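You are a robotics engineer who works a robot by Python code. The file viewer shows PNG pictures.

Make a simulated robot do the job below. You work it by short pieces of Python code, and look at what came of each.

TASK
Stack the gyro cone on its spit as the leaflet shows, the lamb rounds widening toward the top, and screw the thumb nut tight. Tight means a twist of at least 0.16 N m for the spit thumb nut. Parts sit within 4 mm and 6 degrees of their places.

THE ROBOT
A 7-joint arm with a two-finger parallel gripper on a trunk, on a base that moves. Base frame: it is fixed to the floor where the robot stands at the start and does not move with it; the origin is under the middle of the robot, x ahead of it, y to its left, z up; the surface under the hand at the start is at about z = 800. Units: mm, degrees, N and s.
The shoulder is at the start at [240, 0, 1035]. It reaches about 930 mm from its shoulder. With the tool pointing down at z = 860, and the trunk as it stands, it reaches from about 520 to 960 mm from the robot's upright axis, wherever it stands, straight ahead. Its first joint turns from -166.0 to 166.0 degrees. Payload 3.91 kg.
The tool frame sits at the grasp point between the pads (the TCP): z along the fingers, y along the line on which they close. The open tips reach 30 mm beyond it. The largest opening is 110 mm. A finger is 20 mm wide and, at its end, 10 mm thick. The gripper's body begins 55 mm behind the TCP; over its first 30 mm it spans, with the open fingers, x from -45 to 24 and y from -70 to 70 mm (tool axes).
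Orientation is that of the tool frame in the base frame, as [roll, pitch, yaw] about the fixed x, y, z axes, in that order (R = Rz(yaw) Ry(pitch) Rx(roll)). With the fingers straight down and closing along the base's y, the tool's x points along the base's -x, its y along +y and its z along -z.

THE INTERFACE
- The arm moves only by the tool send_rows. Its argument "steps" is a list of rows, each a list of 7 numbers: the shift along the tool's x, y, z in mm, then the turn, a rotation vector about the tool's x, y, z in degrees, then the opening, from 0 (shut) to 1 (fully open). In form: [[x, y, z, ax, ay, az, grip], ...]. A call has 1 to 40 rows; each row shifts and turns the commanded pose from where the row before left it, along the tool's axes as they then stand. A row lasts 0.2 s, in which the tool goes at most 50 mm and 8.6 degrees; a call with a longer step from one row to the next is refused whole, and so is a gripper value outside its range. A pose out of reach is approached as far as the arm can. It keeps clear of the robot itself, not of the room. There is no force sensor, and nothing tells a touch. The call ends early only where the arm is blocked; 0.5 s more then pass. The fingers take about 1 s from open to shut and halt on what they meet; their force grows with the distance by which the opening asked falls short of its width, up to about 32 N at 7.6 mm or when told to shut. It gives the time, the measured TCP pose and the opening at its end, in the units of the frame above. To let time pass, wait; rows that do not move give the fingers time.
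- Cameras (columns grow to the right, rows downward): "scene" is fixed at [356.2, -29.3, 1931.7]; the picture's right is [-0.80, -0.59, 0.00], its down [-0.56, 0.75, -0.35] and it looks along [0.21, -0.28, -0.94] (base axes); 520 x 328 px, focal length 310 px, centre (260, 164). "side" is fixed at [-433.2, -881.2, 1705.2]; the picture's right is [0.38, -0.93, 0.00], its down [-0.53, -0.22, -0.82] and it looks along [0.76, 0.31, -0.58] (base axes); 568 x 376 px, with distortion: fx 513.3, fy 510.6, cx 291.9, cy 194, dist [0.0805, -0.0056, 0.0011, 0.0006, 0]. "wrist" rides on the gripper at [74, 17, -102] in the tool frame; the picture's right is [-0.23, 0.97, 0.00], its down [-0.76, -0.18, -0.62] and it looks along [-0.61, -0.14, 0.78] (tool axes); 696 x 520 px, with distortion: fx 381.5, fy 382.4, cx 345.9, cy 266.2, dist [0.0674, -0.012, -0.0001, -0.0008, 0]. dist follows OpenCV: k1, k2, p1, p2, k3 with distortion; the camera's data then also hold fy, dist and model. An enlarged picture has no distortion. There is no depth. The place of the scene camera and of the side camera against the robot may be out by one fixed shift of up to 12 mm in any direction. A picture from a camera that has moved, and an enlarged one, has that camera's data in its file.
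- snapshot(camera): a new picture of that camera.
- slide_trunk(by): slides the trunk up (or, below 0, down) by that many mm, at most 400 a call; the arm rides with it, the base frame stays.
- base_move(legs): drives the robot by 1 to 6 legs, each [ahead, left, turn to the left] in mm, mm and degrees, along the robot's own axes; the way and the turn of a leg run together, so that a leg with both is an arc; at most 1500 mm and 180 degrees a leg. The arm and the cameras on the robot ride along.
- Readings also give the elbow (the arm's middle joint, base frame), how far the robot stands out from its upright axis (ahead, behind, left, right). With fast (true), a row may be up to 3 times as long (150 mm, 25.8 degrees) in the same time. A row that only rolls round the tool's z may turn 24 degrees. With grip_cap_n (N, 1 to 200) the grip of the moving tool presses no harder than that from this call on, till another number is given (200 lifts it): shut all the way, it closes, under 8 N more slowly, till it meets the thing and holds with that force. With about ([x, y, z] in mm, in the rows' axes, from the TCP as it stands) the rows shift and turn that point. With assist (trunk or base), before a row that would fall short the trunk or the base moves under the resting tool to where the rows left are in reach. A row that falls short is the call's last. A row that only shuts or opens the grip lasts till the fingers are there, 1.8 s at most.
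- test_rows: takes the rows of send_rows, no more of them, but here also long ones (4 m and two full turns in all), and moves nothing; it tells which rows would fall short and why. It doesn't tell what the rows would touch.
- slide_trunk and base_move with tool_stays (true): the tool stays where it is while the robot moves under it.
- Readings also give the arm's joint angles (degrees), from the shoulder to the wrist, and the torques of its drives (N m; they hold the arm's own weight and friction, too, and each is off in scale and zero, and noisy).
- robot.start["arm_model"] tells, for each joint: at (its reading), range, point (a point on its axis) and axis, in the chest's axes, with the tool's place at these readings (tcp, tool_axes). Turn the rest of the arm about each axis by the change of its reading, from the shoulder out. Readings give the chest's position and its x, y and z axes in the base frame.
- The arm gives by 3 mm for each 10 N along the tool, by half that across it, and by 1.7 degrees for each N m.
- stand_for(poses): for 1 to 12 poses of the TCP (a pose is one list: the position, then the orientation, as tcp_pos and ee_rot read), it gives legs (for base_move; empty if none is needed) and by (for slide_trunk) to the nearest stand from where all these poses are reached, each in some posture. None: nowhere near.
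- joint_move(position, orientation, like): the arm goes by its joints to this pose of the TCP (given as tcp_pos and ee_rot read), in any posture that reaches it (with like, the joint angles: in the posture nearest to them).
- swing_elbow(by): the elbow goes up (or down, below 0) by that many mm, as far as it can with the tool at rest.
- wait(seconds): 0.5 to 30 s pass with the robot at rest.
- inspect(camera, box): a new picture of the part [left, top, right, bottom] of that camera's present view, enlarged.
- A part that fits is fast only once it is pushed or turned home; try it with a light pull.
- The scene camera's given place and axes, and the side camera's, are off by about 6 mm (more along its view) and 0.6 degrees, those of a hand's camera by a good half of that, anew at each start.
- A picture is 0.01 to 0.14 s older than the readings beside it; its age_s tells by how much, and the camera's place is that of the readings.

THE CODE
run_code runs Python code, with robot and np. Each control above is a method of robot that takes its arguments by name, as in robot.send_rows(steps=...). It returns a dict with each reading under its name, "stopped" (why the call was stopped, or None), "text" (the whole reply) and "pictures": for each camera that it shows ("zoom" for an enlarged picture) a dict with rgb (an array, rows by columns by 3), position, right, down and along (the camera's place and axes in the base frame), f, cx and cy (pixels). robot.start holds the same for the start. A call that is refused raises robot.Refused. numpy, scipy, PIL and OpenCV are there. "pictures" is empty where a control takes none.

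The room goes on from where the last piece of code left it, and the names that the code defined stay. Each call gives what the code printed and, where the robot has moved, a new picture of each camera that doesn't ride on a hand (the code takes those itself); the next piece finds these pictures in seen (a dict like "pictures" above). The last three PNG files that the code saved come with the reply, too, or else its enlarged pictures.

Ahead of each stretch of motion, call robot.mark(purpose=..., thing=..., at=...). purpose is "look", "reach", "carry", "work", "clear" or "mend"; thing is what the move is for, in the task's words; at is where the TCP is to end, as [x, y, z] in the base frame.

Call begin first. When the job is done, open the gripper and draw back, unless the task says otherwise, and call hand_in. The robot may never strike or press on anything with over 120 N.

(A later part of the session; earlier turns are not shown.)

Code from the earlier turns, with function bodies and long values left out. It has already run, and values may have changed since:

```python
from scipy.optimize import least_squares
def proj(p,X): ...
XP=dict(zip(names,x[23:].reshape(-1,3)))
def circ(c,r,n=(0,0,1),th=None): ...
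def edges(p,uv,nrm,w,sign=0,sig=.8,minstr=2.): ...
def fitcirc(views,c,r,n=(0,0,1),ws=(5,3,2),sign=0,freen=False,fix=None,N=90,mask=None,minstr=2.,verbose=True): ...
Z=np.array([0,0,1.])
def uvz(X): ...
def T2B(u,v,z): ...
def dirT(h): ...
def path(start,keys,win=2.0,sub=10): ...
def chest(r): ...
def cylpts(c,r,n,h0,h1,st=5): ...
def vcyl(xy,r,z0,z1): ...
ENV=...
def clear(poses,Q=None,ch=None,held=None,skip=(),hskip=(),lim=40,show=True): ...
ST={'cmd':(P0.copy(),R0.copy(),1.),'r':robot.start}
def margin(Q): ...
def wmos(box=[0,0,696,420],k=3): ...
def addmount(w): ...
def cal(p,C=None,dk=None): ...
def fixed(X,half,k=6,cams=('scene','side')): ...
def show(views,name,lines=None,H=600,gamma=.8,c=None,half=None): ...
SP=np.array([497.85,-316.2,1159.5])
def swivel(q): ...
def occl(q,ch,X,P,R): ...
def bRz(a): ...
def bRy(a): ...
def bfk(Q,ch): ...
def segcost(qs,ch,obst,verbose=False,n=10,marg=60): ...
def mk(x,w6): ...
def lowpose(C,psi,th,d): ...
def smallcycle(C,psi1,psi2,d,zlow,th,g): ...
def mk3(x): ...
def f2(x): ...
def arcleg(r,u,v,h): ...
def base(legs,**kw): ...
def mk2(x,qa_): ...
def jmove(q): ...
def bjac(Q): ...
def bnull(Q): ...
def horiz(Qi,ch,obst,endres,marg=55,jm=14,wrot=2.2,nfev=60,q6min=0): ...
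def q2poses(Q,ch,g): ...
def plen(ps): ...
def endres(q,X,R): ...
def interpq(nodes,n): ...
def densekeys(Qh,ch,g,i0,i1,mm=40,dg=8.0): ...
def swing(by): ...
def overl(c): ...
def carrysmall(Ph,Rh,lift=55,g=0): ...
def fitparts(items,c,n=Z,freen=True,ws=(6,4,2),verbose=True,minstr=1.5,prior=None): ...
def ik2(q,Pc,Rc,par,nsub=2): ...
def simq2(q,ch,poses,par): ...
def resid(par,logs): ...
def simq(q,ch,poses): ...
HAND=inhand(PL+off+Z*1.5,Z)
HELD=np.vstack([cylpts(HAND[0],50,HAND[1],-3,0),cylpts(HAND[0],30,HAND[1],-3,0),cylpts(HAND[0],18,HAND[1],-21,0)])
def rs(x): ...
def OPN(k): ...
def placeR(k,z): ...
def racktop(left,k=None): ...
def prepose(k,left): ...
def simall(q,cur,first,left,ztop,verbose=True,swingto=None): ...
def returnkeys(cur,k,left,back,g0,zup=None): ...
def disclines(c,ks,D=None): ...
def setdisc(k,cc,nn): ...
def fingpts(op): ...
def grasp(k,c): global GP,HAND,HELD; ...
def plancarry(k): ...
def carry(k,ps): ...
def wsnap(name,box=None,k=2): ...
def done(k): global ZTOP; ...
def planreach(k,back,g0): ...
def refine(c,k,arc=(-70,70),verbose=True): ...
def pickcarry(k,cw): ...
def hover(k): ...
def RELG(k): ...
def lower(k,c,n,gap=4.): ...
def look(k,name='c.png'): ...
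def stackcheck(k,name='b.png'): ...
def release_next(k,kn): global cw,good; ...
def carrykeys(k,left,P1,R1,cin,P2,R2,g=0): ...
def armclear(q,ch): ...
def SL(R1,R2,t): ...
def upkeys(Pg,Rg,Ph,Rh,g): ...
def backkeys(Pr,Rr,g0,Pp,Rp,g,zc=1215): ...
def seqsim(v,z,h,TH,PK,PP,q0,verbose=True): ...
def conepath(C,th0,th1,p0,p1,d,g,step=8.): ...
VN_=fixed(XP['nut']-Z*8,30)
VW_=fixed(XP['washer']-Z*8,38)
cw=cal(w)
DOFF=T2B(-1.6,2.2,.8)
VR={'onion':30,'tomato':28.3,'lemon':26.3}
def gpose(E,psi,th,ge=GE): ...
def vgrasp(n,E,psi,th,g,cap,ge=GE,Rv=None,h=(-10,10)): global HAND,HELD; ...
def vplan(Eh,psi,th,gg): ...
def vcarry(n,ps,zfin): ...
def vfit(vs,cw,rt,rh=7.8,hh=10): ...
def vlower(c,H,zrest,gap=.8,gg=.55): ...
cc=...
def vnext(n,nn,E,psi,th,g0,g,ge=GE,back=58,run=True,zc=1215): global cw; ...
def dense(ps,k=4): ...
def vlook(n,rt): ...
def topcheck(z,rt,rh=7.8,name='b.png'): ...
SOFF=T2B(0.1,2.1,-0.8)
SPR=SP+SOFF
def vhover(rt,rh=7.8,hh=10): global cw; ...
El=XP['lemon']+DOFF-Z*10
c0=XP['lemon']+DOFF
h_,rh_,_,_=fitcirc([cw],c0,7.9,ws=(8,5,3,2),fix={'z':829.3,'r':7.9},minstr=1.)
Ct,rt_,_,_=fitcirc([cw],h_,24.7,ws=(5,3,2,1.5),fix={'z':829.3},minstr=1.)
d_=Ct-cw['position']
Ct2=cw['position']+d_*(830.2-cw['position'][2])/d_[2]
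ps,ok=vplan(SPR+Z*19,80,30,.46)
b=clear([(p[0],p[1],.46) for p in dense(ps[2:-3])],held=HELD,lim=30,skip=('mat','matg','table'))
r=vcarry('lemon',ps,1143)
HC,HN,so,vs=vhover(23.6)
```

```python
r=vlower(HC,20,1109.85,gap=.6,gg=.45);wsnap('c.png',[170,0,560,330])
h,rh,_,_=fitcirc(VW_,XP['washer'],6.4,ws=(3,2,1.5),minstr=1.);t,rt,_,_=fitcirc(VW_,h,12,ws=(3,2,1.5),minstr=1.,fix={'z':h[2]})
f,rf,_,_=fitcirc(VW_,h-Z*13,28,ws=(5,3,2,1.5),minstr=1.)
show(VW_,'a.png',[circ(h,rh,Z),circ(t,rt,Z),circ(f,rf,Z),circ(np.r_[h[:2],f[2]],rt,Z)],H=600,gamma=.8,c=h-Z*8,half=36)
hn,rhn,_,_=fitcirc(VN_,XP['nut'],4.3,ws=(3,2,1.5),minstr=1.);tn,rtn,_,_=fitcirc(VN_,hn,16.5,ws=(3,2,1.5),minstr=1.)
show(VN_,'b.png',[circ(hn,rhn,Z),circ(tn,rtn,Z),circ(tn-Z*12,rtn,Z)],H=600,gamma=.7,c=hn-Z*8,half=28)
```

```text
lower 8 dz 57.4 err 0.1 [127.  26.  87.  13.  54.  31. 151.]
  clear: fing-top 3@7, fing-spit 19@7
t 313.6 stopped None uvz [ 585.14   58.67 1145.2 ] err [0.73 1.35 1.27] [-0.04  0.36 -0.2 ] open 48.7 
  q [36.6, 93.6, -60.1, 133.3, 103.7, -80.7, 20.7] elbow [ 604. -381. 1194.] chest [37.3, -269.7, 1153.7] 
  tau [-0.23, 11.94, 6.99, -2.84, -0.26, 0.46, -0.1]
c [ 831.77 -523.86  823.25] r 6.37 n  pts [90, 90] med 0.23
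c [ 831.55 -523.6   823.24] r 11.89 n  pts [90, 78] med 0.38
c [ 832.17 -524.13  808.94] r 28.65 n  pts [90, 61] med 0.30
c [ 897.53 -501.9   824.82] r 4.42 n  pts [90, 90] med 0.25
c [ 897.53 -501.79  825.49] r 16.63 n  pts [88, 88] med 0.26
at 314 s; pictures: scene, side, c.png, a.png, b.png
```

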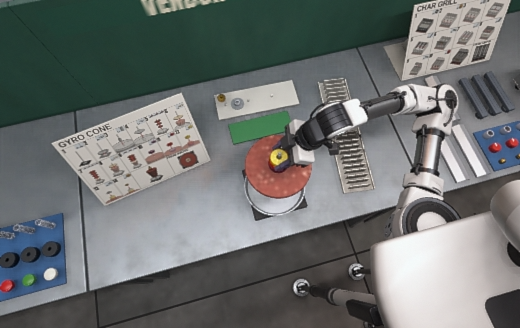

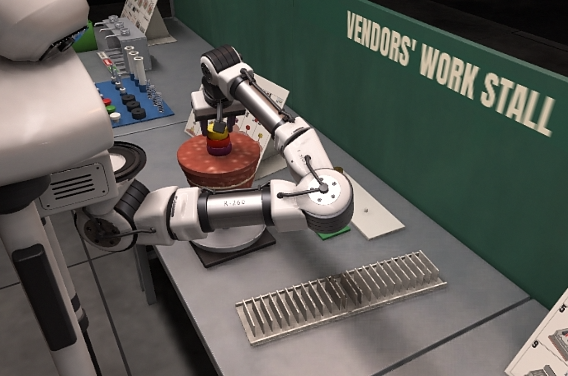

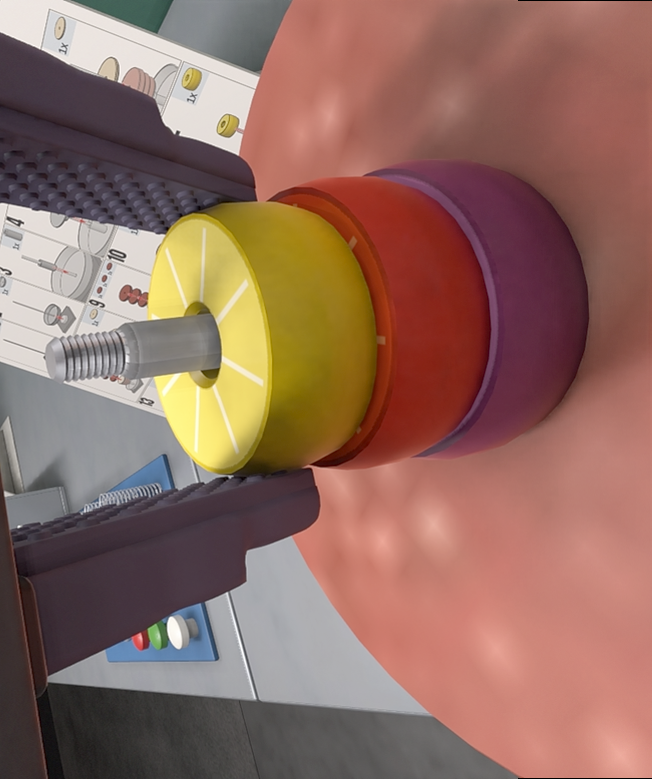

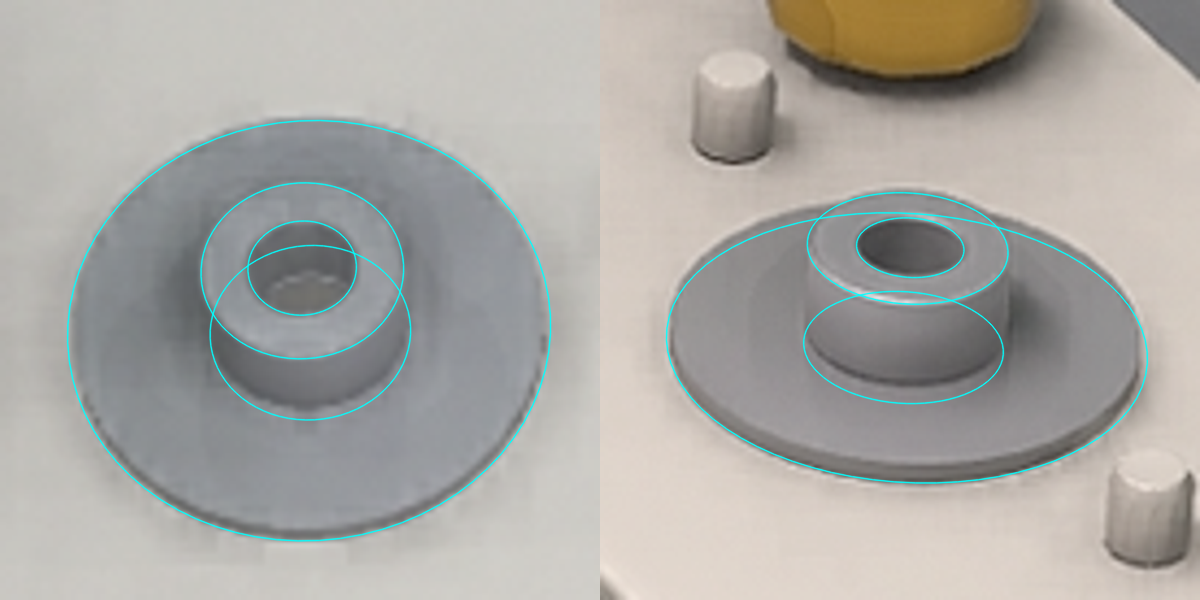

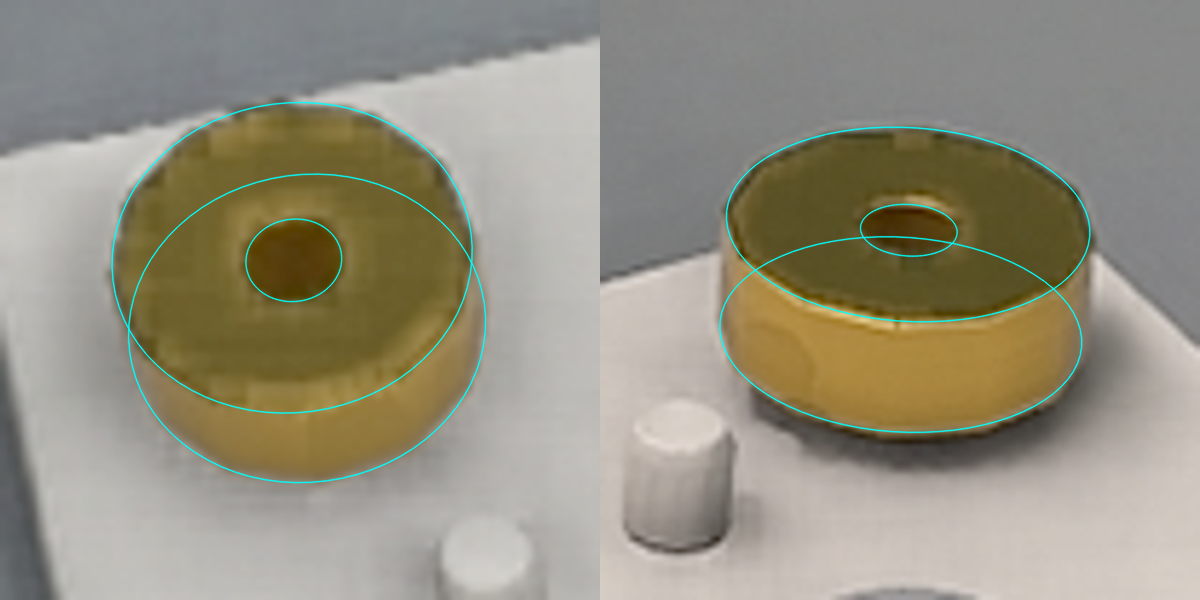

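```python
DOFF=T2B(-1.5,2.6,1.3)
XP['washer']=np.array([831.7,-523.8,823.3]);XP['nut']=np.array([897.53,-501.8,825.5])
ENV['washer']=vcyl(XP['washer']+DOFF,12,812,824.6);ENV['washerf']=vcyl(XP['washer']+DOFF,28,809.8,812.8);ENV['nut']=vcyl(XP['nut']+DOFF,17.3,810,826.8)
ENV['top']=vcyl(SPR,31,1070,1110);ENV['top2']=vcyl(SPR,26,1110,1130)
GW=np.array([4.5,0,26.2]);Ew=XP['washer']+DOFF-Z*4
ps,Q=vnext('lemon','top washer',Ew,52,30,.53,.35,ge=GW,run=False);b=clear(dense(ps[2:10]),lim=30);print(Q[-1].round(0))
assert b[('fing','spit')][0]>14
vnext('lemon','top washer',Ew,52,30,.53,.35,ge=GW)
c0=XP['washer']+DOFF
cc,n2=fitparts([(cw,'circ',6.37,0,'all'),(cw,'circ',11.9,0,'all'),(cw,'circ',28.2,-12,'far'),(cw,'circ',28.3,-14.8,'near')],c0,freen=False,ws=(7,4,2,1.5),minstr=1.,prior=lambda c_,m:(c_[2]-c0[2])*1.);print(uvz(cc-XP['washer']))
show([cw],'c.png',[circ(cc,6.37,Z),circ(cc,11.9,Z),circ(cc-Z*12,28.2,Z),circ(cc-Z*12,12,Z)],H=700,gamma=.9,c=cc-Z*8+T2B(15,25,0),half=62)
c,nn=topcheck(1129.9,23.6)
```

```text
reach rows 20 max 41.7 2.4 err 0.0 [125.  26.  62.  13.  55.  29. 152.] sw -101
  clear: fing-spit 10@0, fing-top2 36@0, fing-pin2 46@15, fing-washer 47@15
every row is in reach
  clear: fing-spit 7@6, fing-top2 11@0, fing-top 29@0
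[ 18.  78. -85.  71.  76. -60.   1.]
Traceback (most recent call last):
  File "code147", line 7, in <module>
    assert b[('fing','spit')][0]>14
           ^^^^^^^^^^^^^^^^^^^^^^^^
AssertionError
at 314 s; pictures: scene, side
```

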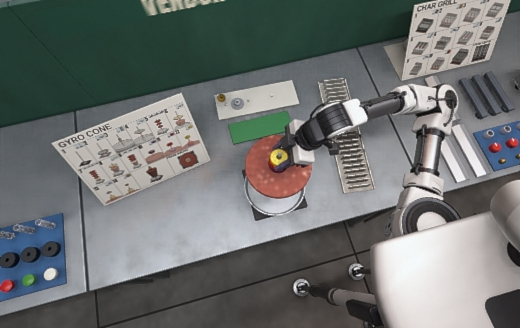

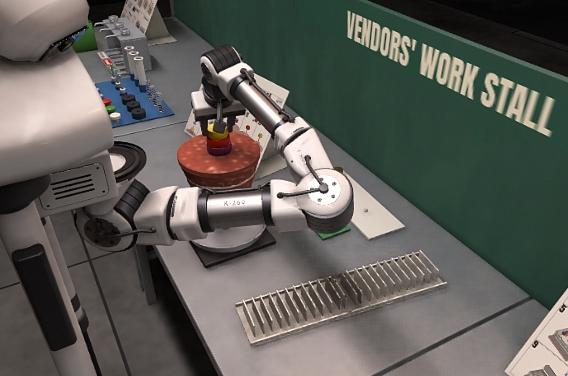

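```python
ps,Q=vnext('lemon','top washer',Ew,52,30,.53,.35,ge=GW,run=False,zc=1240);b=clear(dense(ps[2:10]),lim=30);print(Q[-1].round(0))
assert b[('fing','spit')][0]>14
vnext('lemon','top washer',Ew,52,30,.53,.35,ge=GW,zc=1240)
c0=XP['washer']+DOFF
cc,n2=fitparts([(cw,'circ',6.37,0,'all'),(cw,'circ',11.9,0,'all'),(cw,'circ',28.2,-12,'far'),(cw,'circ',28.3,-14.8,'near')],c0,freen=False,ws=(7,4,2,1.5),minstr=1.,prior=lambda c_,m:(c_[2]-c0[2])*1.);print(uvz(cc-XP['washer']))
show([cw],'c.png',[circ(cc,6.37,Z),circ(cc,11.9,Z),circ(cc-Z*12,28.2,Z),circ(cc-Z*12,12,Z)],H=700,gamma=.9,c=cc-Z*8+T2B(15,25,0),half=62)
c,nn=topcheck(1129.9,23.6)
```

```text
reach rows 21 max 42.3 2.5 err 0.0 [124.  25.  62.  13.  51.  27. 152.] sw -101
  clear: fing-spit 35@0, fing-pin2 46@16, fing-washer 47@16
every row is in reach
  clear: fing-top2 13@0, fing-spit 24@0
[ 18.  77. -85.  71.  76. -60.   1.]
reach rows 21 max 42.3 2.5 err 0.0 [124.  25.  62.  13.  51.  27. 152.] sw -101
  clear: fing-spit 35@0, fing-pin2 46@16, fing-washer 47@16
every row is in reach
t 314.4 stopped None uvz [ 585.2    58.59 1144.9 ] err [0.79 1.27 0.97] [-0.04  0.36 -0.2 ] open 58.8 
  q [36.6, 93.5, -60.1, 133.4, 103.6, -80.7, 20.7] elbow [ 604. -381. 1194.] chest [37.3, -269.7, 1153.7] 
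  tau [0.14, 12.48, 7.03, -3.56, -0.14, 0.45, -0.05]
t 319.0 stopped None uvz [951.45  82.26 896.  ] err [-0.31  0.25  0.23] [0.19 0.07 0.1 ] open 38.2 
  q [17.8, 77.5, -85.4, 71.3, 76.5, -60.1, 0.7] elbow [ 641. -264. 1080.] chest [37.6, -269.8, 1155.8] 
  tau [0.15, 20.78, 8.45, 1.59, -0.07, 0.52, -0.09]
c [ 831.87 -520.43  823.8 ] -spit uv [ 388.46   48.78 -335.7 ] tilt uv deg [0. 0.] pts [46, 63, 63, 53] med 0.39
[-1.97  2.74  0.5 ]
c [ 497.98 -315.56 1130.03] -spit uv [ -0.3    0.58 -29.47] tilt uv deg [0.17 0.18] pts [40, 124, 118, 27] med 0.11
at 319 s; pictures: scene, side, c.png, b.png
```

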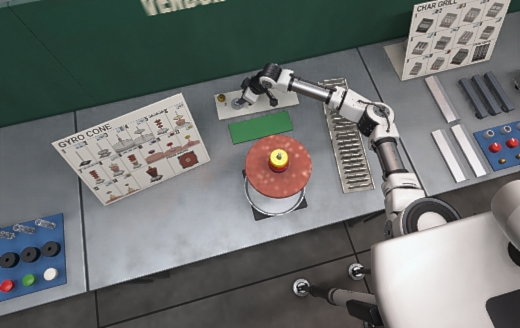

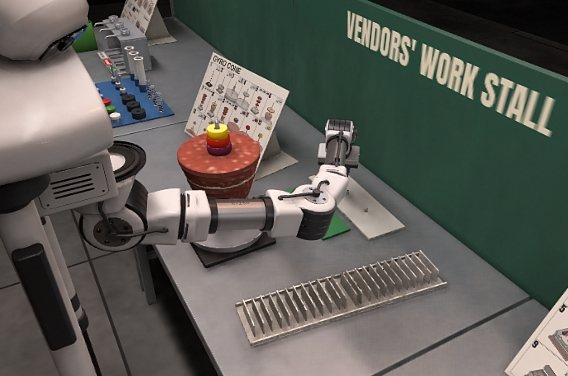

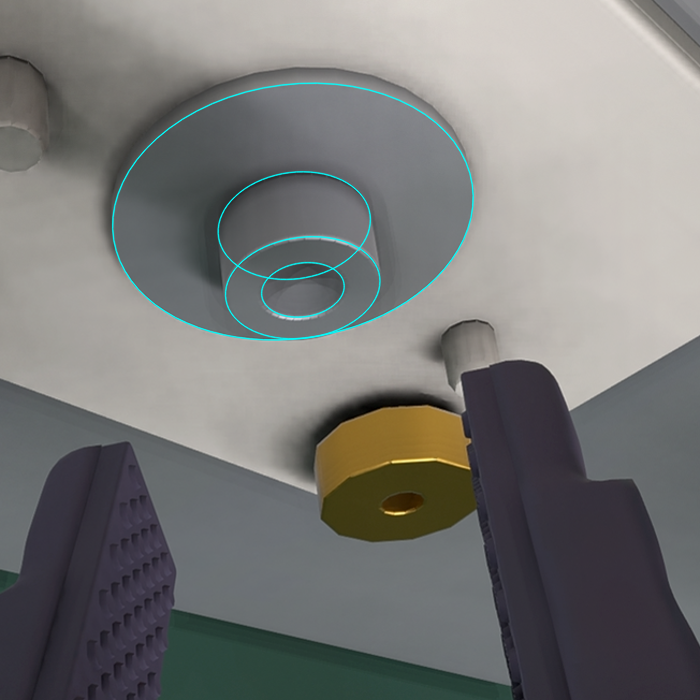

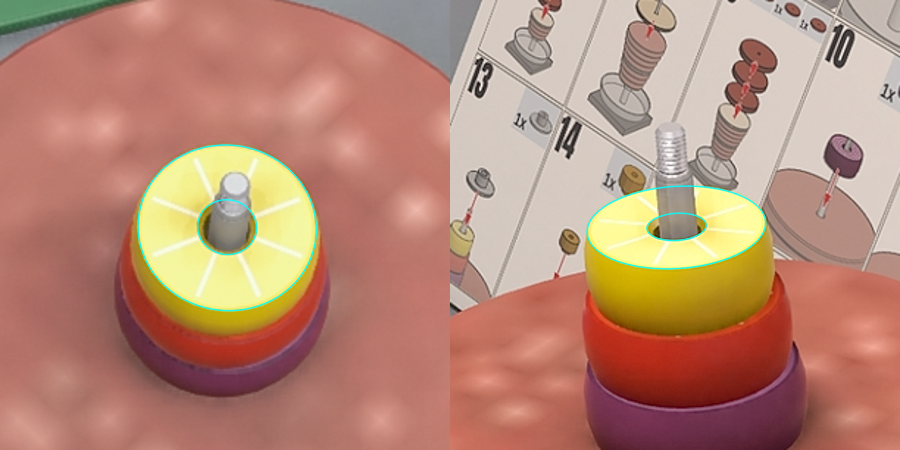

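```python
cwN1=cw;Cw=cc.copy();Cw[2]+=.3
ENV['washer']=vcyl(Cw,12,812,824);ENV['washerf']=vcyl(Cw,28,809,812)
r=vgrasp('washer',Cw-Z*4,52,30,.35,20,ge=GW,Rv=12,h=(-8,4));assert 20<r['opening']<26
HELD=np.vstack([HELD,cylpts(HAND[0],28.3,HAND[1],-11,-8)]);ENV.pop('washerf')
wsnap('c.png',[170,0,560,330]);wN=wmos([200,150,620,400],4);cwN2=cal(wN)
ps,ok=vplan(SPR+Z*20,80,30,.22);assert ok
b=clear([(p[0],p[1],.22) for p in dense(ps[:-3])],held=HELD,lim=30,skip=('mat','matg','table'));assert min([v[0] for v in b.values()]+[99])>10
```

```text
clear: fing-washerf 2@5, fing-mat 5@5, fing-washer 7@4, fing-table 14@5, fing-pin2 22@4, fing-pin1 23@5
t 321.9 stopped None uvz [968.65 104.95 845.  ] err [-1.08  0.34  0.18] [0.19 0.07 0.1 ] open 23.5 
  q [11.0, 73.6, -84.8, 60.0, 75.6, -56.1, -4.3] elbow [ 642. -220. 1056.] chest [37.6, -269.8, 1155.8] 
  tau [-0.28, 21.81, 7.95, 1.67, -0.01, 0.46, -0.07]
carry rows 21 max 42.5 2.7 err 0.1 [130.  26.  62.  19.  54.  28. 152.] sw -100 occl [18, 1]
  clear: held-spit 13@20, held-pin2 14@0, fing-spit 15@20, held-pin1 15@0, held-nut 24@0, fing-pin1 24@0, fing-pin2 25@0, held-top2 38@20, fing-nut 38@0, fing-top2 43@20
every row is in reach
  clear: held-pin2 14@0, held-pin1 15@0, held-spit 20@67, held-nut 24@0, fing-spit 24@68, fing-pin1 24@0, fing-pin2 25@0
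at 322 s; pictures: scene, side, c.png
```

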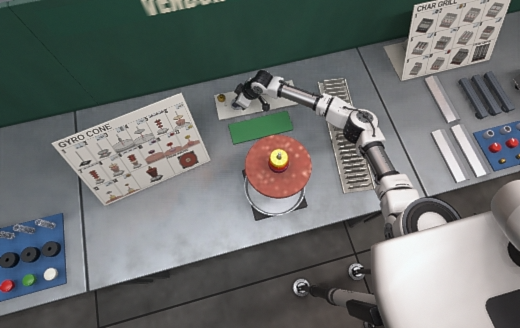

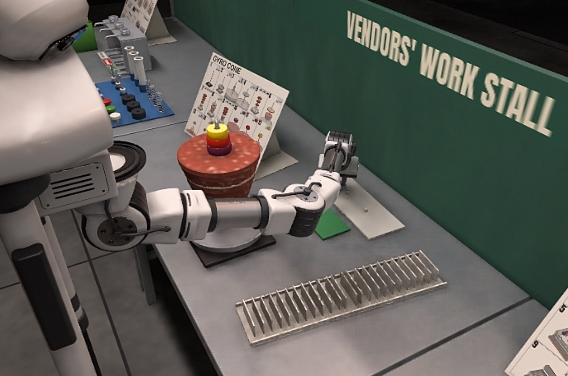

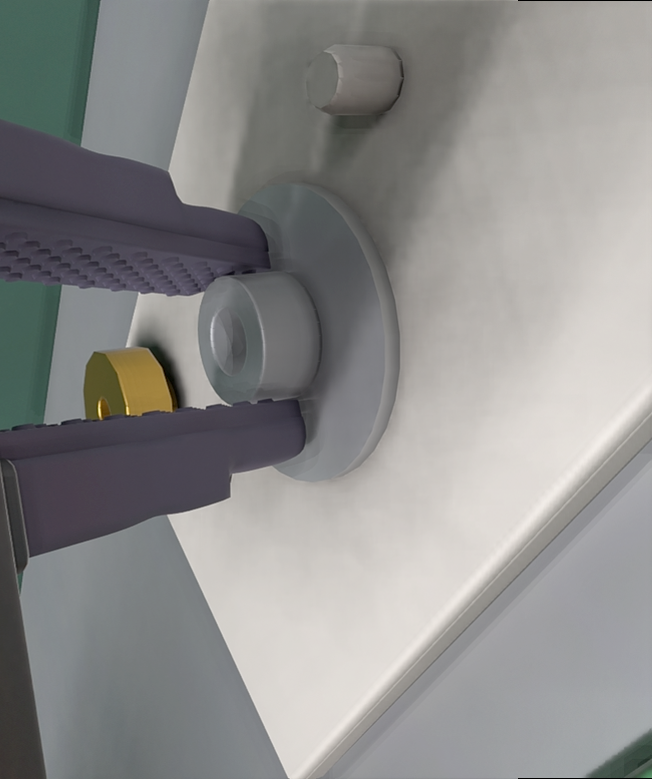

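```python
r=vcarry('top washer',ps,1166)
P,R,_=ST['cmd'];X=P+R@HAND[0]-SOFF+Z*4;vs=fixed(X,45);w=wmos([170,0,560,330],3);addmount(w);cw=cal(w);Pt,Rt=cw['T']
cc,n2=fitparts([(cw,'circ',6.37,0,'all'),(cw,'circ',11.9,0,'all'),(cw,'circ',12,-12,(-60,60)),(cw,'circ',28.3,-14.8,(-55,55))],Pt+Rt@HAND[0]+Z*4,ws=(6,4,2,1.5),minstr=1.,verbose=False)
print('wrist: top',uvz(cc-SP),'tilt',np.degrees(uvz(n2)[:2]),'in hand',Rt.T@(cc-n2*4-Pt))
c,nn=fitparts([(vs[0],'circ',6.37,0,'all'),(vs[0],'circ',28.2,-12,'all'),(vs[1],'circ',28.3,-14.8,'near')],cc-T2B(0,2.4,-1.3),n2,freen=True,ws=(3,2,1.5),minstr=1.2);so=cc-c;print(uvz(so))
show(vs,'a.png',[circ(c,6.37,nn),circ(c-nn*12,28.2,nn)],H=450,gamma=.8,c=c-Z*10,half=50)
show([cw],'b.png',[circ(cc,6.37,n2),circ(cc,11.9,n2),circ(cc-n2*12,28.2,n2),circ(SP+so-Z*13,5,Z),circ(SP+so-Z*29.5,23.6,Z)],H=600,gamma=.8,c=cc-Z*24,half=50)
```

```text
t 326.6 stopped None uvz [ 584.59   57.6  1204.7 ] err [-0.27  1.08  1.06] [ 0.05  0.26 -0.15] open 23.5 
  q [35.1, 98.6, -53.0, 127.1, 111.1, -84.3, 19.6] elbow [ 604. -371. 1229.] chest [38.6, -269.0, 1151.2] 
  tau [-0.45, 12.33, 7.39, -3.98, -0.32, 0.57, 0.02]
wrist: top [ 0.01  2.11 25.38] tilt [0.23 0.1 ] in hand [ 4.93 -0.02 24.42]
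c [ 498.3  -317.4  1186.34] -spit uv [ 1.1  -0.66 26.84] tilt uv deg [ 0.04 -0.17] pts [46, 99, 59] med 0.20
[-1.09  2.77 -1.47]
at 327 s; pictures: scene, side, a.png, b.png
```

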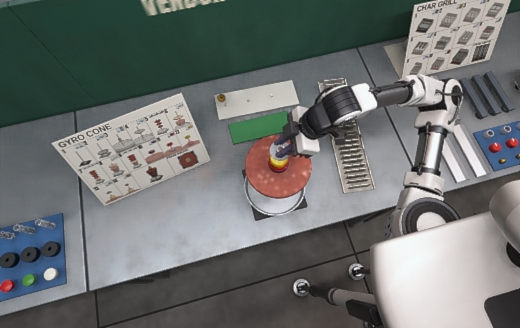

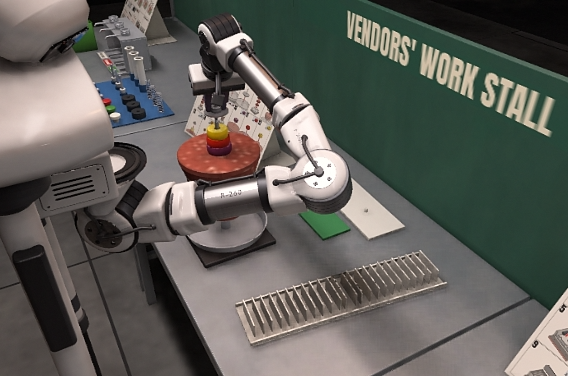

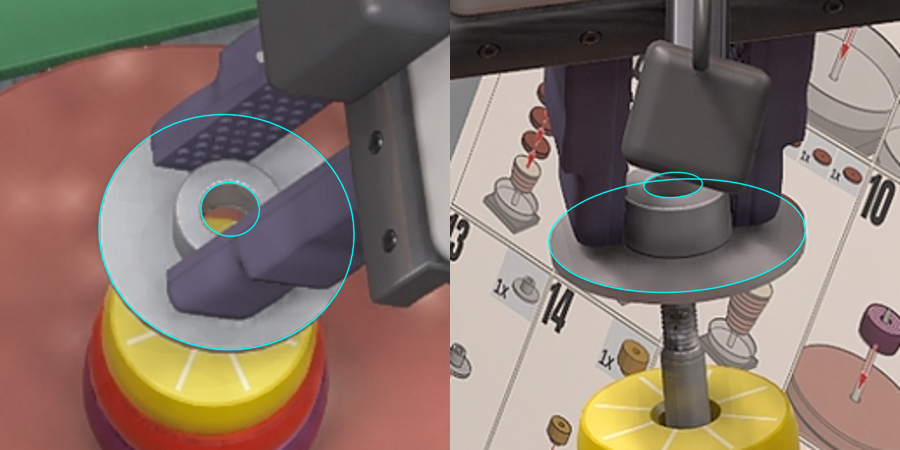

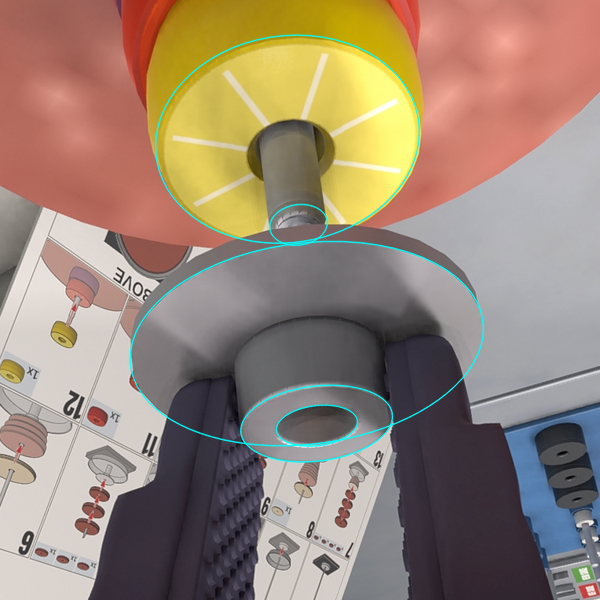

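```python
r=vlower(c,14.8,1130.0,gap=.5,gg=.21);wsnap('a.png',[170,0,560,330])
vs=fixed(np.r_[SP[:2],1140],50);show(vs,'b.png',[circ(np.r_[SP[:2],1133],28.2,Z)],H=450,gamma=.8,c=np.r_[SP[:2],1135],half=50)
cn=XP['nut']+DOFF
show([cwN1,cwN2],'c.png',[circ(cn,4.4,Z),circ(cn,16.6,Z)],H=600,gamma=.7,c=cn-Z*8,half=26)
```

```text
lower 8 dz 41.0 err 0.1 [127.  25.  90.  15.  53.  31. 152.]
  clear: fing-top2 2@7, fing-spit 5@7, fing-top 22@7
t 328.5 stopped None uvz [ 584.73   56.94 1163.9 ] err [ 0.97 -0.24  1.3 ] [ 0.13  0.15 -0.1 ] open 23.5 
  q [36.3, 94.9, -57.2, 131.6, 106.3, -82.0, 20.4] elbow [ 603. -377. 1200.] chest [38.5, -269.0, 1151.3] 
  tau [-0.57, 12.95, 6.68, -2.99, -0.1, 0.2, -0.02]
at 328 s; pictures: scene, side, a.png, b.png, c.png
```

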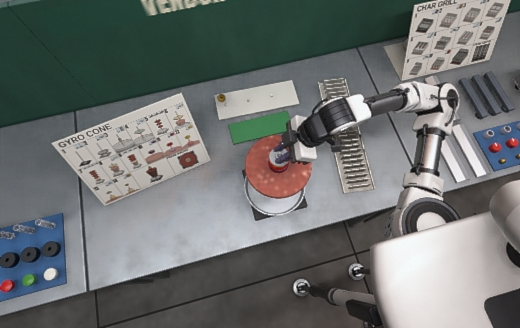

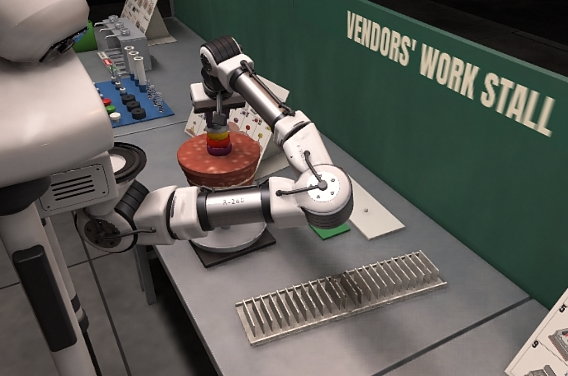

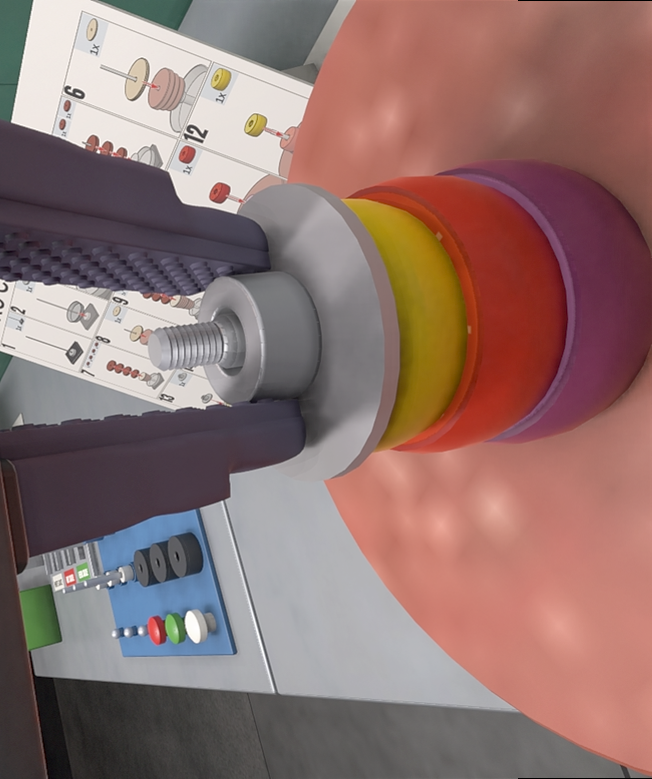

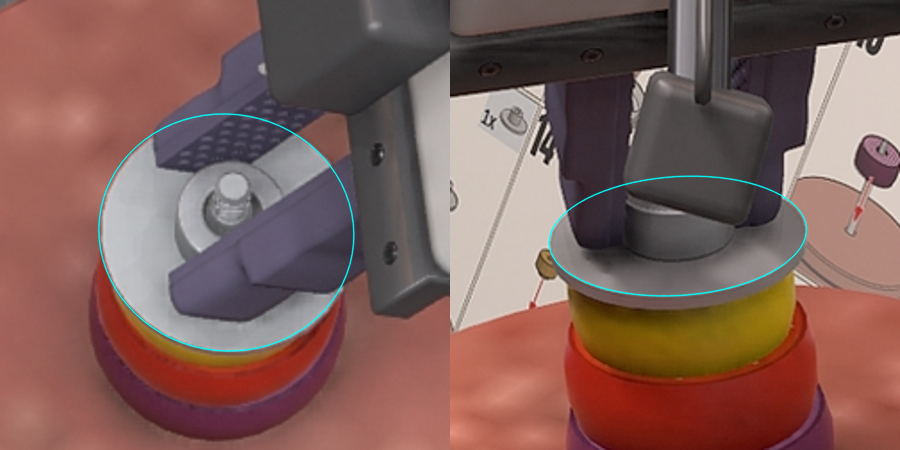

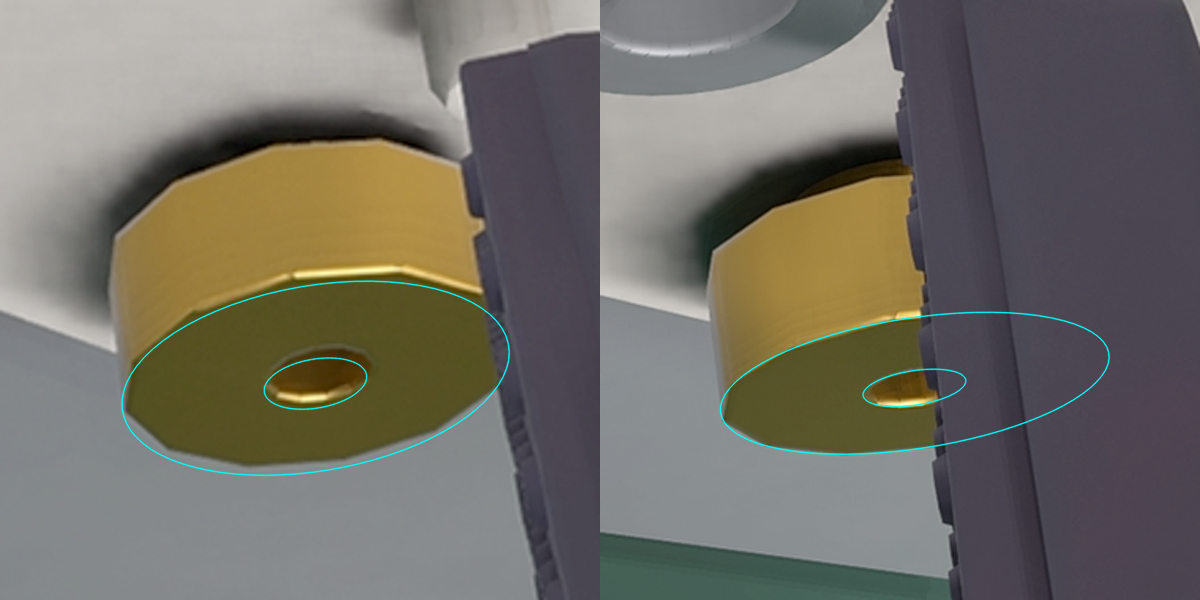

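```python
def gon(c,Rv,a,n=Z,ts=None):
    e1=dirT(0)-n*(dirT(0)@n);e1/=np.linalg.norm(e1);e2=np.cross(n,e1);th=np.radians(a+30*np.arange(13));V=c+Rv*(np.outer(np.cos(th),e1)+np.outer(np.sin(th),e2))
    if ts is None: return V
    return (V[:-1,None]*(1-ts[None,:,None])+V[1:,None]*ts[None,:,None]).reshape(-1,3)
def fitgon(items,c,Rv,a,ws=(5,3,2),n=Z,fixR=None,fixz=True,minstr=1.):
    """items: (view,height,which,dR)"""
    ts=np.linspace(.12,.88,8);x=np.r_[c,Rv,a];c0=np.array(c)
    for w in ws:
        data=[]
        for p,h,which,dR in items:
            X=gon(x[:3]+n*h,x[3]+dR,x[4],n,ts);uv=proj(p,X);t=proj(p,gon(x[:3]+n*h,x[3]+dR,x[4],n,ts+.01))-uv;t/=np.linalg.norm(t,axis=1)[:,None];nr=np.c_[t[:,1],-t[:,0]]
            nr*=np.sign(((uv-proj(p,x[:3]+n*h))*nr).sum(1))[:,None];off,ok,_=edges(p,uv,nr,w,0,minstr=minstr)
            v=(p['position']-x[:3])*[1,1,0];cs=(X-x[:3]-n*h)@v/np.linalg.norm(v)/x[3]
            if which=='near': ok&=cs>.3
            if which=='far': ok&=cs<-.2
            data.append((p,h,dR,ok,(uv+off[:,None]*nr)[ok],nr[ok]))
        def rs(y):
            o=[np.sum((proj(p,gon(y[:3]+n*h,y[3]+dR,y[4],n,ts)[ok])-e)*nr,1) for p,h,dR,ok,e,nr in data if ok.any()]
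            return np.concatenate(o+[[(y[2]-c0[2])*(30 if fixz else .05),(y[3]-(fixR or Rv))*(100 if fixR else .05)]])
        s=least_squares(rs,x,loss='cauchy',f_scale=.5);x=s.x
    return x,np.median(np.abs(s.fun)),s.cost/len(s.fun),[int(d[3].sum()) for d in data]
h_,_,_,_=fitcirc([cwN1],cn,4.6,ws=(6,4,2),fix={'z':826.},minstr=1.)
res=[fitgon([(cwN1,0,'far',0),(cwN1,-12.3,'near',0)],np.r_[h_[:2],826.],17.2,a0,ws=(7,4,2)) for a0 in range(0,30,6)]
for x,m,cst,npt in res: print(uvz(x[:3]-XP['nut']),x[3:].round(2),round(m,2),round(cst,3),npt)
x=min(res,key=lambda t:t[2])[0]
show([cwN1,VN_[0],VN_[1]][:1],'a.png',[gon(x[:3],x[3],x[4]),gon(x[:3]-Z*12.3,x[3],x[4])],H=600,gamma=.7,c=cn-Z*8,half=26)
show(VN_,'b.png',[gon(XP['nut'],x[3],x[4])],H=500,gamma=.7,c=XP['nut']-Z*5,half=26)
```

```text
c [ 897.77 -498.23  826.  ] r 4.23 n  pts [83] med 0.13
[-2.02  2.84  0.5 ] [17.02 -8.03] 0.09 0.018 [39, 36]
[-2.04  2.84  0.5 ] [17.15 -6.86] 0.14 0.038 [39, 36]
[-2.03  2.84  0.5 ] [17.02 21.82] 0.09 0.013 [39, 35]
[-2.02  2.84  0.5 ] [17.02 21.92] 0.08 0.018 [39, 36]
[-2.02  2.84  0.5 ] [17.02 21.93] 0.08 0.018 [39, 36]
at 328 s; pictures: a.png, b.png
```

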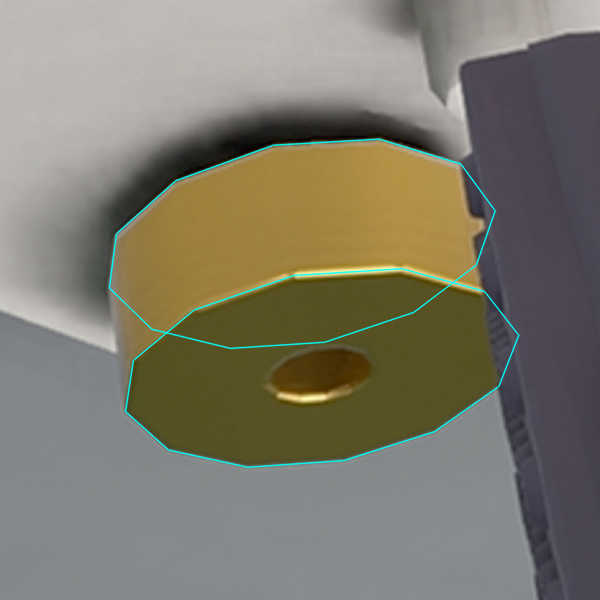

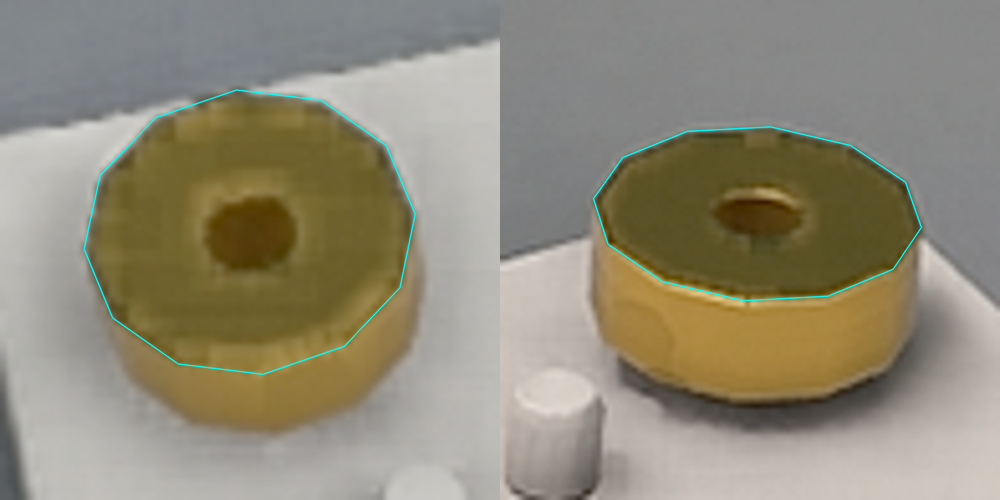

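```python
ENV['top3']=vcyl(SPR,28.5,1130,1133);ENV['top4']=vcyl(SPR,12,1133,1145)
NUTC=x[:3].copy();GN=np.array([2,0,25.]);En=NUTC-Z*6.2;ENV['nut']=vcyl(NUTC,17,809,826)
ch=chest(ST['r'])
def cone(E,th0,th1,p0,p1,ge0,ge1,g,step=8.,dz=0):
    n=int(np.ceil(np.hypot(p1-p0,th1-th0)/step));return [gpose(E+Z*dz*i/n,p0+(p1-p0)*i/n,th0+(th1-th0)*i/n,ge0+(ge1-ge0)*i/n)+(g,) for i in range(1,n+1)]
for psi,th in[(37,33),(37,35),(37,38),(37,41),(44,35)]:
    print('psi',psi,'th',th)
    Pr,Rr,_=ST['cmd'];P1,R1=gpose(En,psi,th,GN);Pp=P1-R1[:,2]*50
    ps=path((Pr,Rr,.32),backkeys(Pr,Rr,.32,Pp,R1,.42,1245),win=2.5)+path((Pp,R1,.42),[(P1,R1,.42,14,7)],win=1.5);ig=len(ps)-1
    Ph,Rh=gpose(SPR+Z*17,140,th,GN);ps+=path((P1,R1,.3),upkeys(P1,R1,Ph,Rh,.3),win=2.5);ih=len(ps)-1
    Q,E=simq(ST['r']['joint angles'],ch,ps);print('  rows',ig+1,ih-ig,'err %.1f'%E.max(),margin(Q).round(0),'q4',Q[ig][3].round(0),'sw',int(swivel(Q[ig])),int(swivel(Q[-1])),'occl',occl(Q[-1],ch,SP+Z*15,Ph,Rh));clear(ps[4:],Q[4:],ch,lim=60,skip=('table','mat','nut','pin1','top2','top3','top4'))
    p2=cone(SPR+Z*7,th,th,140,-10,GN,GN,0,7.5);Q2,E2=simq(Q[-1],ch,p2);print('  stroke',[(140-7.5*(i+1),int(Q2[i][1]),int(Q2[i][3]),int(Q2[i][5]),round(float(E2[i]),1)) for i in (0,7,13,15,17,19)])
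```

```text
psi 37 th 33
  rows 27 24 err 0.1 [126.  22.  58.  15.  35.  14. 126.] q4 45.0 sw -96 -111 occl [38, 37]
  clear: fing-spit 14@46, fore-stack 37@22, upper-stack 47@22, fore-stack2 51@22, fing-top 57@46
  stroke [(132.5, 89, 113, -95, 0.0), (80.0, 101, 130, -74, 0.0), (35.0, 111, 136, -87, 0.0), (20.0, 110, 134, -99, 0.0), (5.0, 114, 131, -105, 0.0), (-10.0, 118, 127, -109, 0.0)]
psi 37 th 35
  rows 27 24 err 0.1 [126.  22.  58.  15.  35.  14. 126.] q4 48.0 sw -97 -113 occl [41, 37]
  clear: fing-spit 14@46, fore-stack 44@22, upper-stack 56@22, fore-stack2 56@22, fing-top 57@46, body-pin2 59@22, body-matg 59@22
  stroke [(132.5, 87, 113, -94, 0.0), (80.0, 99, 131, -73, 0.0), (35.0, 111, 137, -86, 0.0), (20.0, 110, 135, -99, 0.0), (5.0, 115, 132, -105, 0.0), (-10.0, 119, 128, -109, 0.0)]
psi 37 th 38
  rows 27 24 err 0.1 [126.  23.  58.  15.  34.  16. 125.] q4 52.0 sw -97 -114 occl [45, 37]
  clear: fing-spit 14@46, fore-stack 51@22, body-matg 51@22, body-pin2 55@22, fing-top 57@46
  stroke [(132.5, 86, 113, -93, 0.0), (80.0, 98, 133, -71, 0.0), (35.0, 111, 139, -85, 0.0), (20.0, 110, 137, -99, 0.0), (5.0, 115, 134, -105, 0.0), (-10.0, 120, 129, -110, 0.0)]
psi 37 th 41
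  rows 27 24 err 0.1 [126.  23.  58.  15.  33.  17. 125.] q4 55.0 sw -98 -115 occl [49, 37]
  clear: fing-spit 14@46, body-matg 44@22, body-pin2 50@22, fing-top 57@46, fore-stack 57@22
  stroke [(132.5, 84, 113, -92, 0.0), (80.0, 96, 135, -68, 0.1), (35.0, 111, 141, -83, 0.0), (20.0, 111, 139, -99, 0.0), (5.0, 116, 135, -106, 0.0), (-10.0, 121, 130, -111, 0.0)]
psi 44 th 35
  rows 27 23 err 0.1 [126.  23.  60.  15.  35.  14. 124.] q4 46.0 sw -100 -113 occl [41, 37]
  clear: fing-spit 14@45, fore-stack 47@22, upper-stack 56@22, fing-top 57@45, fore-stack2 59@22
  stroke [(132.5, 87, 113, -94, 0.0), (80.0, 99, 131, -73, 0.0), (35.0, 111, 137, -86, 0.0), (20.0, 110, 135, -99, 0.0), (5.0, 115, 132, -105, 0.0), (-10.0, 119, 128, -109, 0.0)]
at 328 s; pictures: none, as the robot has not moved
```

```python
ps,Q=vnext('top washer','thumb nut',En,37,35,.32,.42,ge=GN,back=50,run=False,zc=1245);b=clear(dense(ps[1:10]),lim=30)
assert b[('fing','spit')][0]>10
vnext('top washer','thumb nut',En,37,35,.32,.42,ge=GN,back=50,zc=1245)
w=wmos([230,60,480,300],5);cw5=cal(w)
xg,m,cst,npt=fitgon([(cw5,0,'all',0),(cw5,-12.3,'near',0)],NUTC,17.02,21.9,ws=(14,8,4,2),fixR=17.02,fixz=False);print(uvz(xg[:3]-XP['nut']),xg[3:],m,npt)
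xg2,m,cst,npt=fitgon([(cw5,0,'far',0),(cw5,-12.3,'near',0)],NUTC,17.02,21.9,ws=(14,8,4,2));print(uvz(xg2[:3]-XP['nut']),xg2[3:],m,npt)
show([cw5],'c.png',[gon(xg[:3],xg[3],xg[4]),gon(xg[:3]-Z*12.3,xg[3],xg[4])],H=650,gamma=.7,c=xg[:3]-Z*8,half=34)
vs=fixed(np.r_[SP[:2],1140],50);c,nn=fitparts([(vs[0],'circ',11.9,0,'all'),(vs[0],'circ',28.2,-12,'all'),(vs[1],'circ',28.3,-14.8,'near'),(vs[1],'circ',11.9,0,'all'),(vs[1],'circ',28.2,-12,'far')],np.r_[SP[:2],1144.8],ws=(3,2,1.5),minstr=1.2)
show(vs,'b.png',[circ(c,11.9,nn),circ(c-nn*12,28.2,nn),circ(SP,3.4,Z)],H=520,gamma=.9,c=c,half=42);WASH=c
```

```text
reach rows 21 max 43.9 3.7 err 0.0 [126.  22.  58.  15.  51.  28. 149.] sw -96
  clear: fing-pin1 35@16, fing-nut 35@16, fing-spit 36@0, fing-mat 43@16, fing-top4 49@0
every row is in reach
  clear: fing-top4 5@0, fing-top3 10@0, fing-spit 11@0, fing-top2 13@0
reach rows 21 max 43.9 3.7 err 0.0 [126.  22.  58.  15.  51.  28. 149.] sw -96
  clear: fing-pin1 35@16, fing-nut 35@16, fing-spit 36@0, fing-mat 43@16, fing-top4 49@0
every row is in reach
t 329.2 stopped None uvz [ 584.7    56.66 1163.7 ] err [ 0.94 -0.52  1.1 ] [ 0.11  0.07 -0.15] open 35.4 
  q [36.3, 94.8, -57.2, 131.7, 106.2, -81.9, 20.4] elbow [ 603. -377. 1200.] chest [38.4, -269.0, 1151.2] 
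  tau [-0.02, 13.03, 6.1, -3.03, -0.18, 0.08, 0.0]
t 333.8 stopped None uvz [979.08 147.83 879.7 ] err [-0.34  2.11 -2.68] [ 0.06 -0.08  0.1 ] open 45.3 
  q [7.1, 78.2, -88.6, 62.3, 65.9, -52.7, 23.0] elbow [ 653. -198. 1080.] chest [37.5, -269.2, 1154.0] 
  tau [0.01, 22.07, 8.09, 1.01, -0.24, 0.54, -0.06]
[ 0.56  3.79 -0.88] [17.32 21.91] 0.10395702462322834 [94, 38]
[-1.39  2.67  0.5 ] [16.98 21.85] 0.21696296363461742 [42, 39]
c [ 497.74 -317.07 1144.8 ] -spit uv [  0.46  -0.75 -14.7 ] tilt uv deg [0.   0.04] pts [77, 142, 61, 70, 53] med 0.24
at 334 s; pictures: scene, side, c.png, b.png
```

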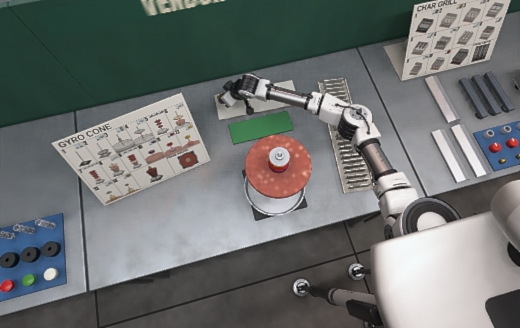

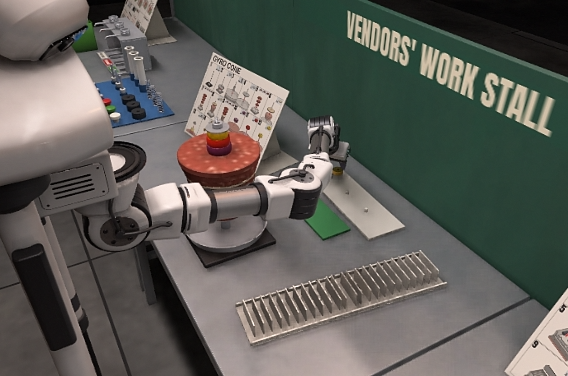

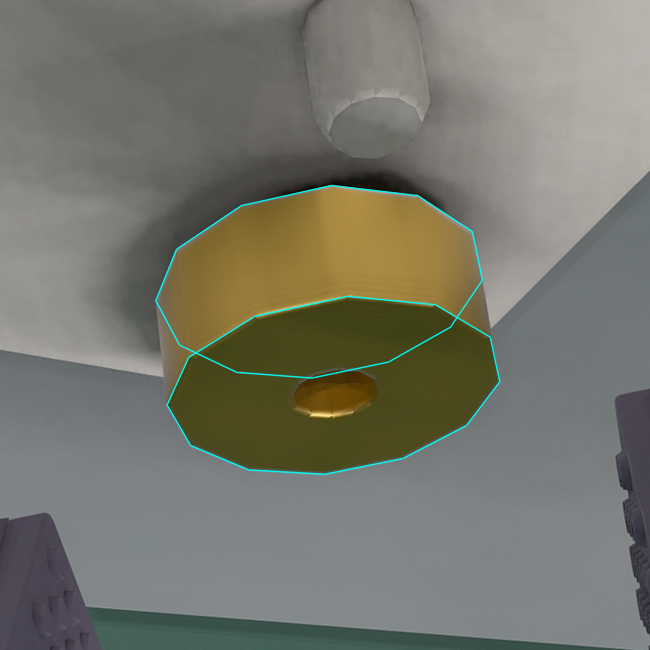

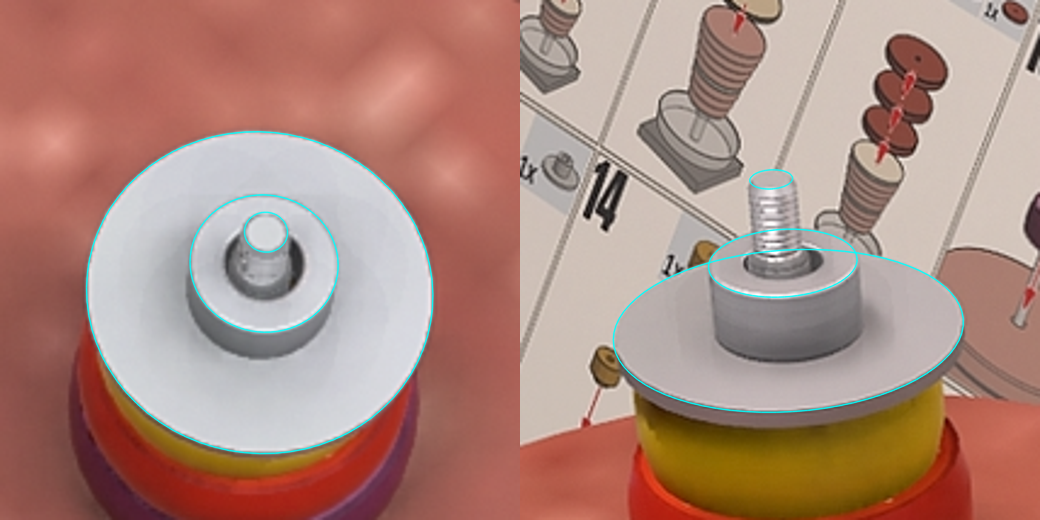

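```python
NUTC=xg2[:3].copy();ENV['nut']=vcyl(NUTC,16.5,809,826)
r=vgrasp('nut',NUTC-Z*6.2,37,35,.42,25,ge=GN,Rv=17,h=(-11,6));assert 29<r['opening']<35
w=wmos([230,100,480,340],5);cw5=cal(w);Pt,Rt=cw5['T']
xg,m,cst,npt=fitgon([(cw5,0,'all',0),(cw5,-12.3,'near',0)],Pt+Rt@GN+Z*6.2,17.1,21.9,ws=(16,8,4,2),fixz=False,fixR=17.1);print(uvz(xg[:3]-XP['nut']),xg[3:],m,npt,'in hand',Rt.T@(xg[:3]-Z*6.2-Pt))
show([cw5],'c.png',[gon(xg[:3],xg[3],xg[4]),gon(xg[:3]-Z*12.3,xg[3],xg[4])],H=650,gamma=.7,c=xg[:3]-Z*8,half=30)
SOFF=T2B(-.2,2.4,-1.3);SPR=SP+SOFF
ps,ok=vplan(SPR+Z*17.5,140,35,.3);b=clear([(p[0],p[1],.3) for p in dense(ps[:-1])],held=HELD,lim=30,skip=('mat','matg','table'))
```

```text
clear: fing-mat 2@5, fing-nut 7@5, fing-table 11@5, fing-pin1 18@5
t 336.3 stopped None uvz [1002.27  161.73  843.  ] err [-0.85  0.74 -0.34] [0.07 0.05 0.16] open 32.6 
  q [-0.5, 75.3, -86.5, 47.7, 68.3, -48.4, 14.8] elbow [ 645. -152. 1064.] chest [37.5, -269.2, 1154.0] 
  tau [-0.4, 23.69, 7.11, 0.89, -0.16, 0.49, -0.05]
[0.35 2.4  0.26] [17.33 21.87] 0.17623152442759848 [85, 38] in hand [ 1.29 -0.34 27.47]
carry rows 24 max 41.0 6.8 err 0.1 [140.  32.  61.  38.  35.  14. 126.] sw -113 occl [39, 35]
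  clear: held-pin1 12@0, held-spit 13@23, fing-spit 14@23, fing-pin1 18@0, held-top4 20@23, fing-top4 23@23, held-top3 32@23, fing-top3 34@23, held-top2 35@23, fing-top2 37@23, fore-stack 45@0
every row is in reach
  clear: held-pin1 12@0, held-spit 13@88, fing-spit 15@88, fing-pin1 18@0, held-top4 22@88, fing-top4 24@88
at 336 s; pictures: scene, side, c.png
```

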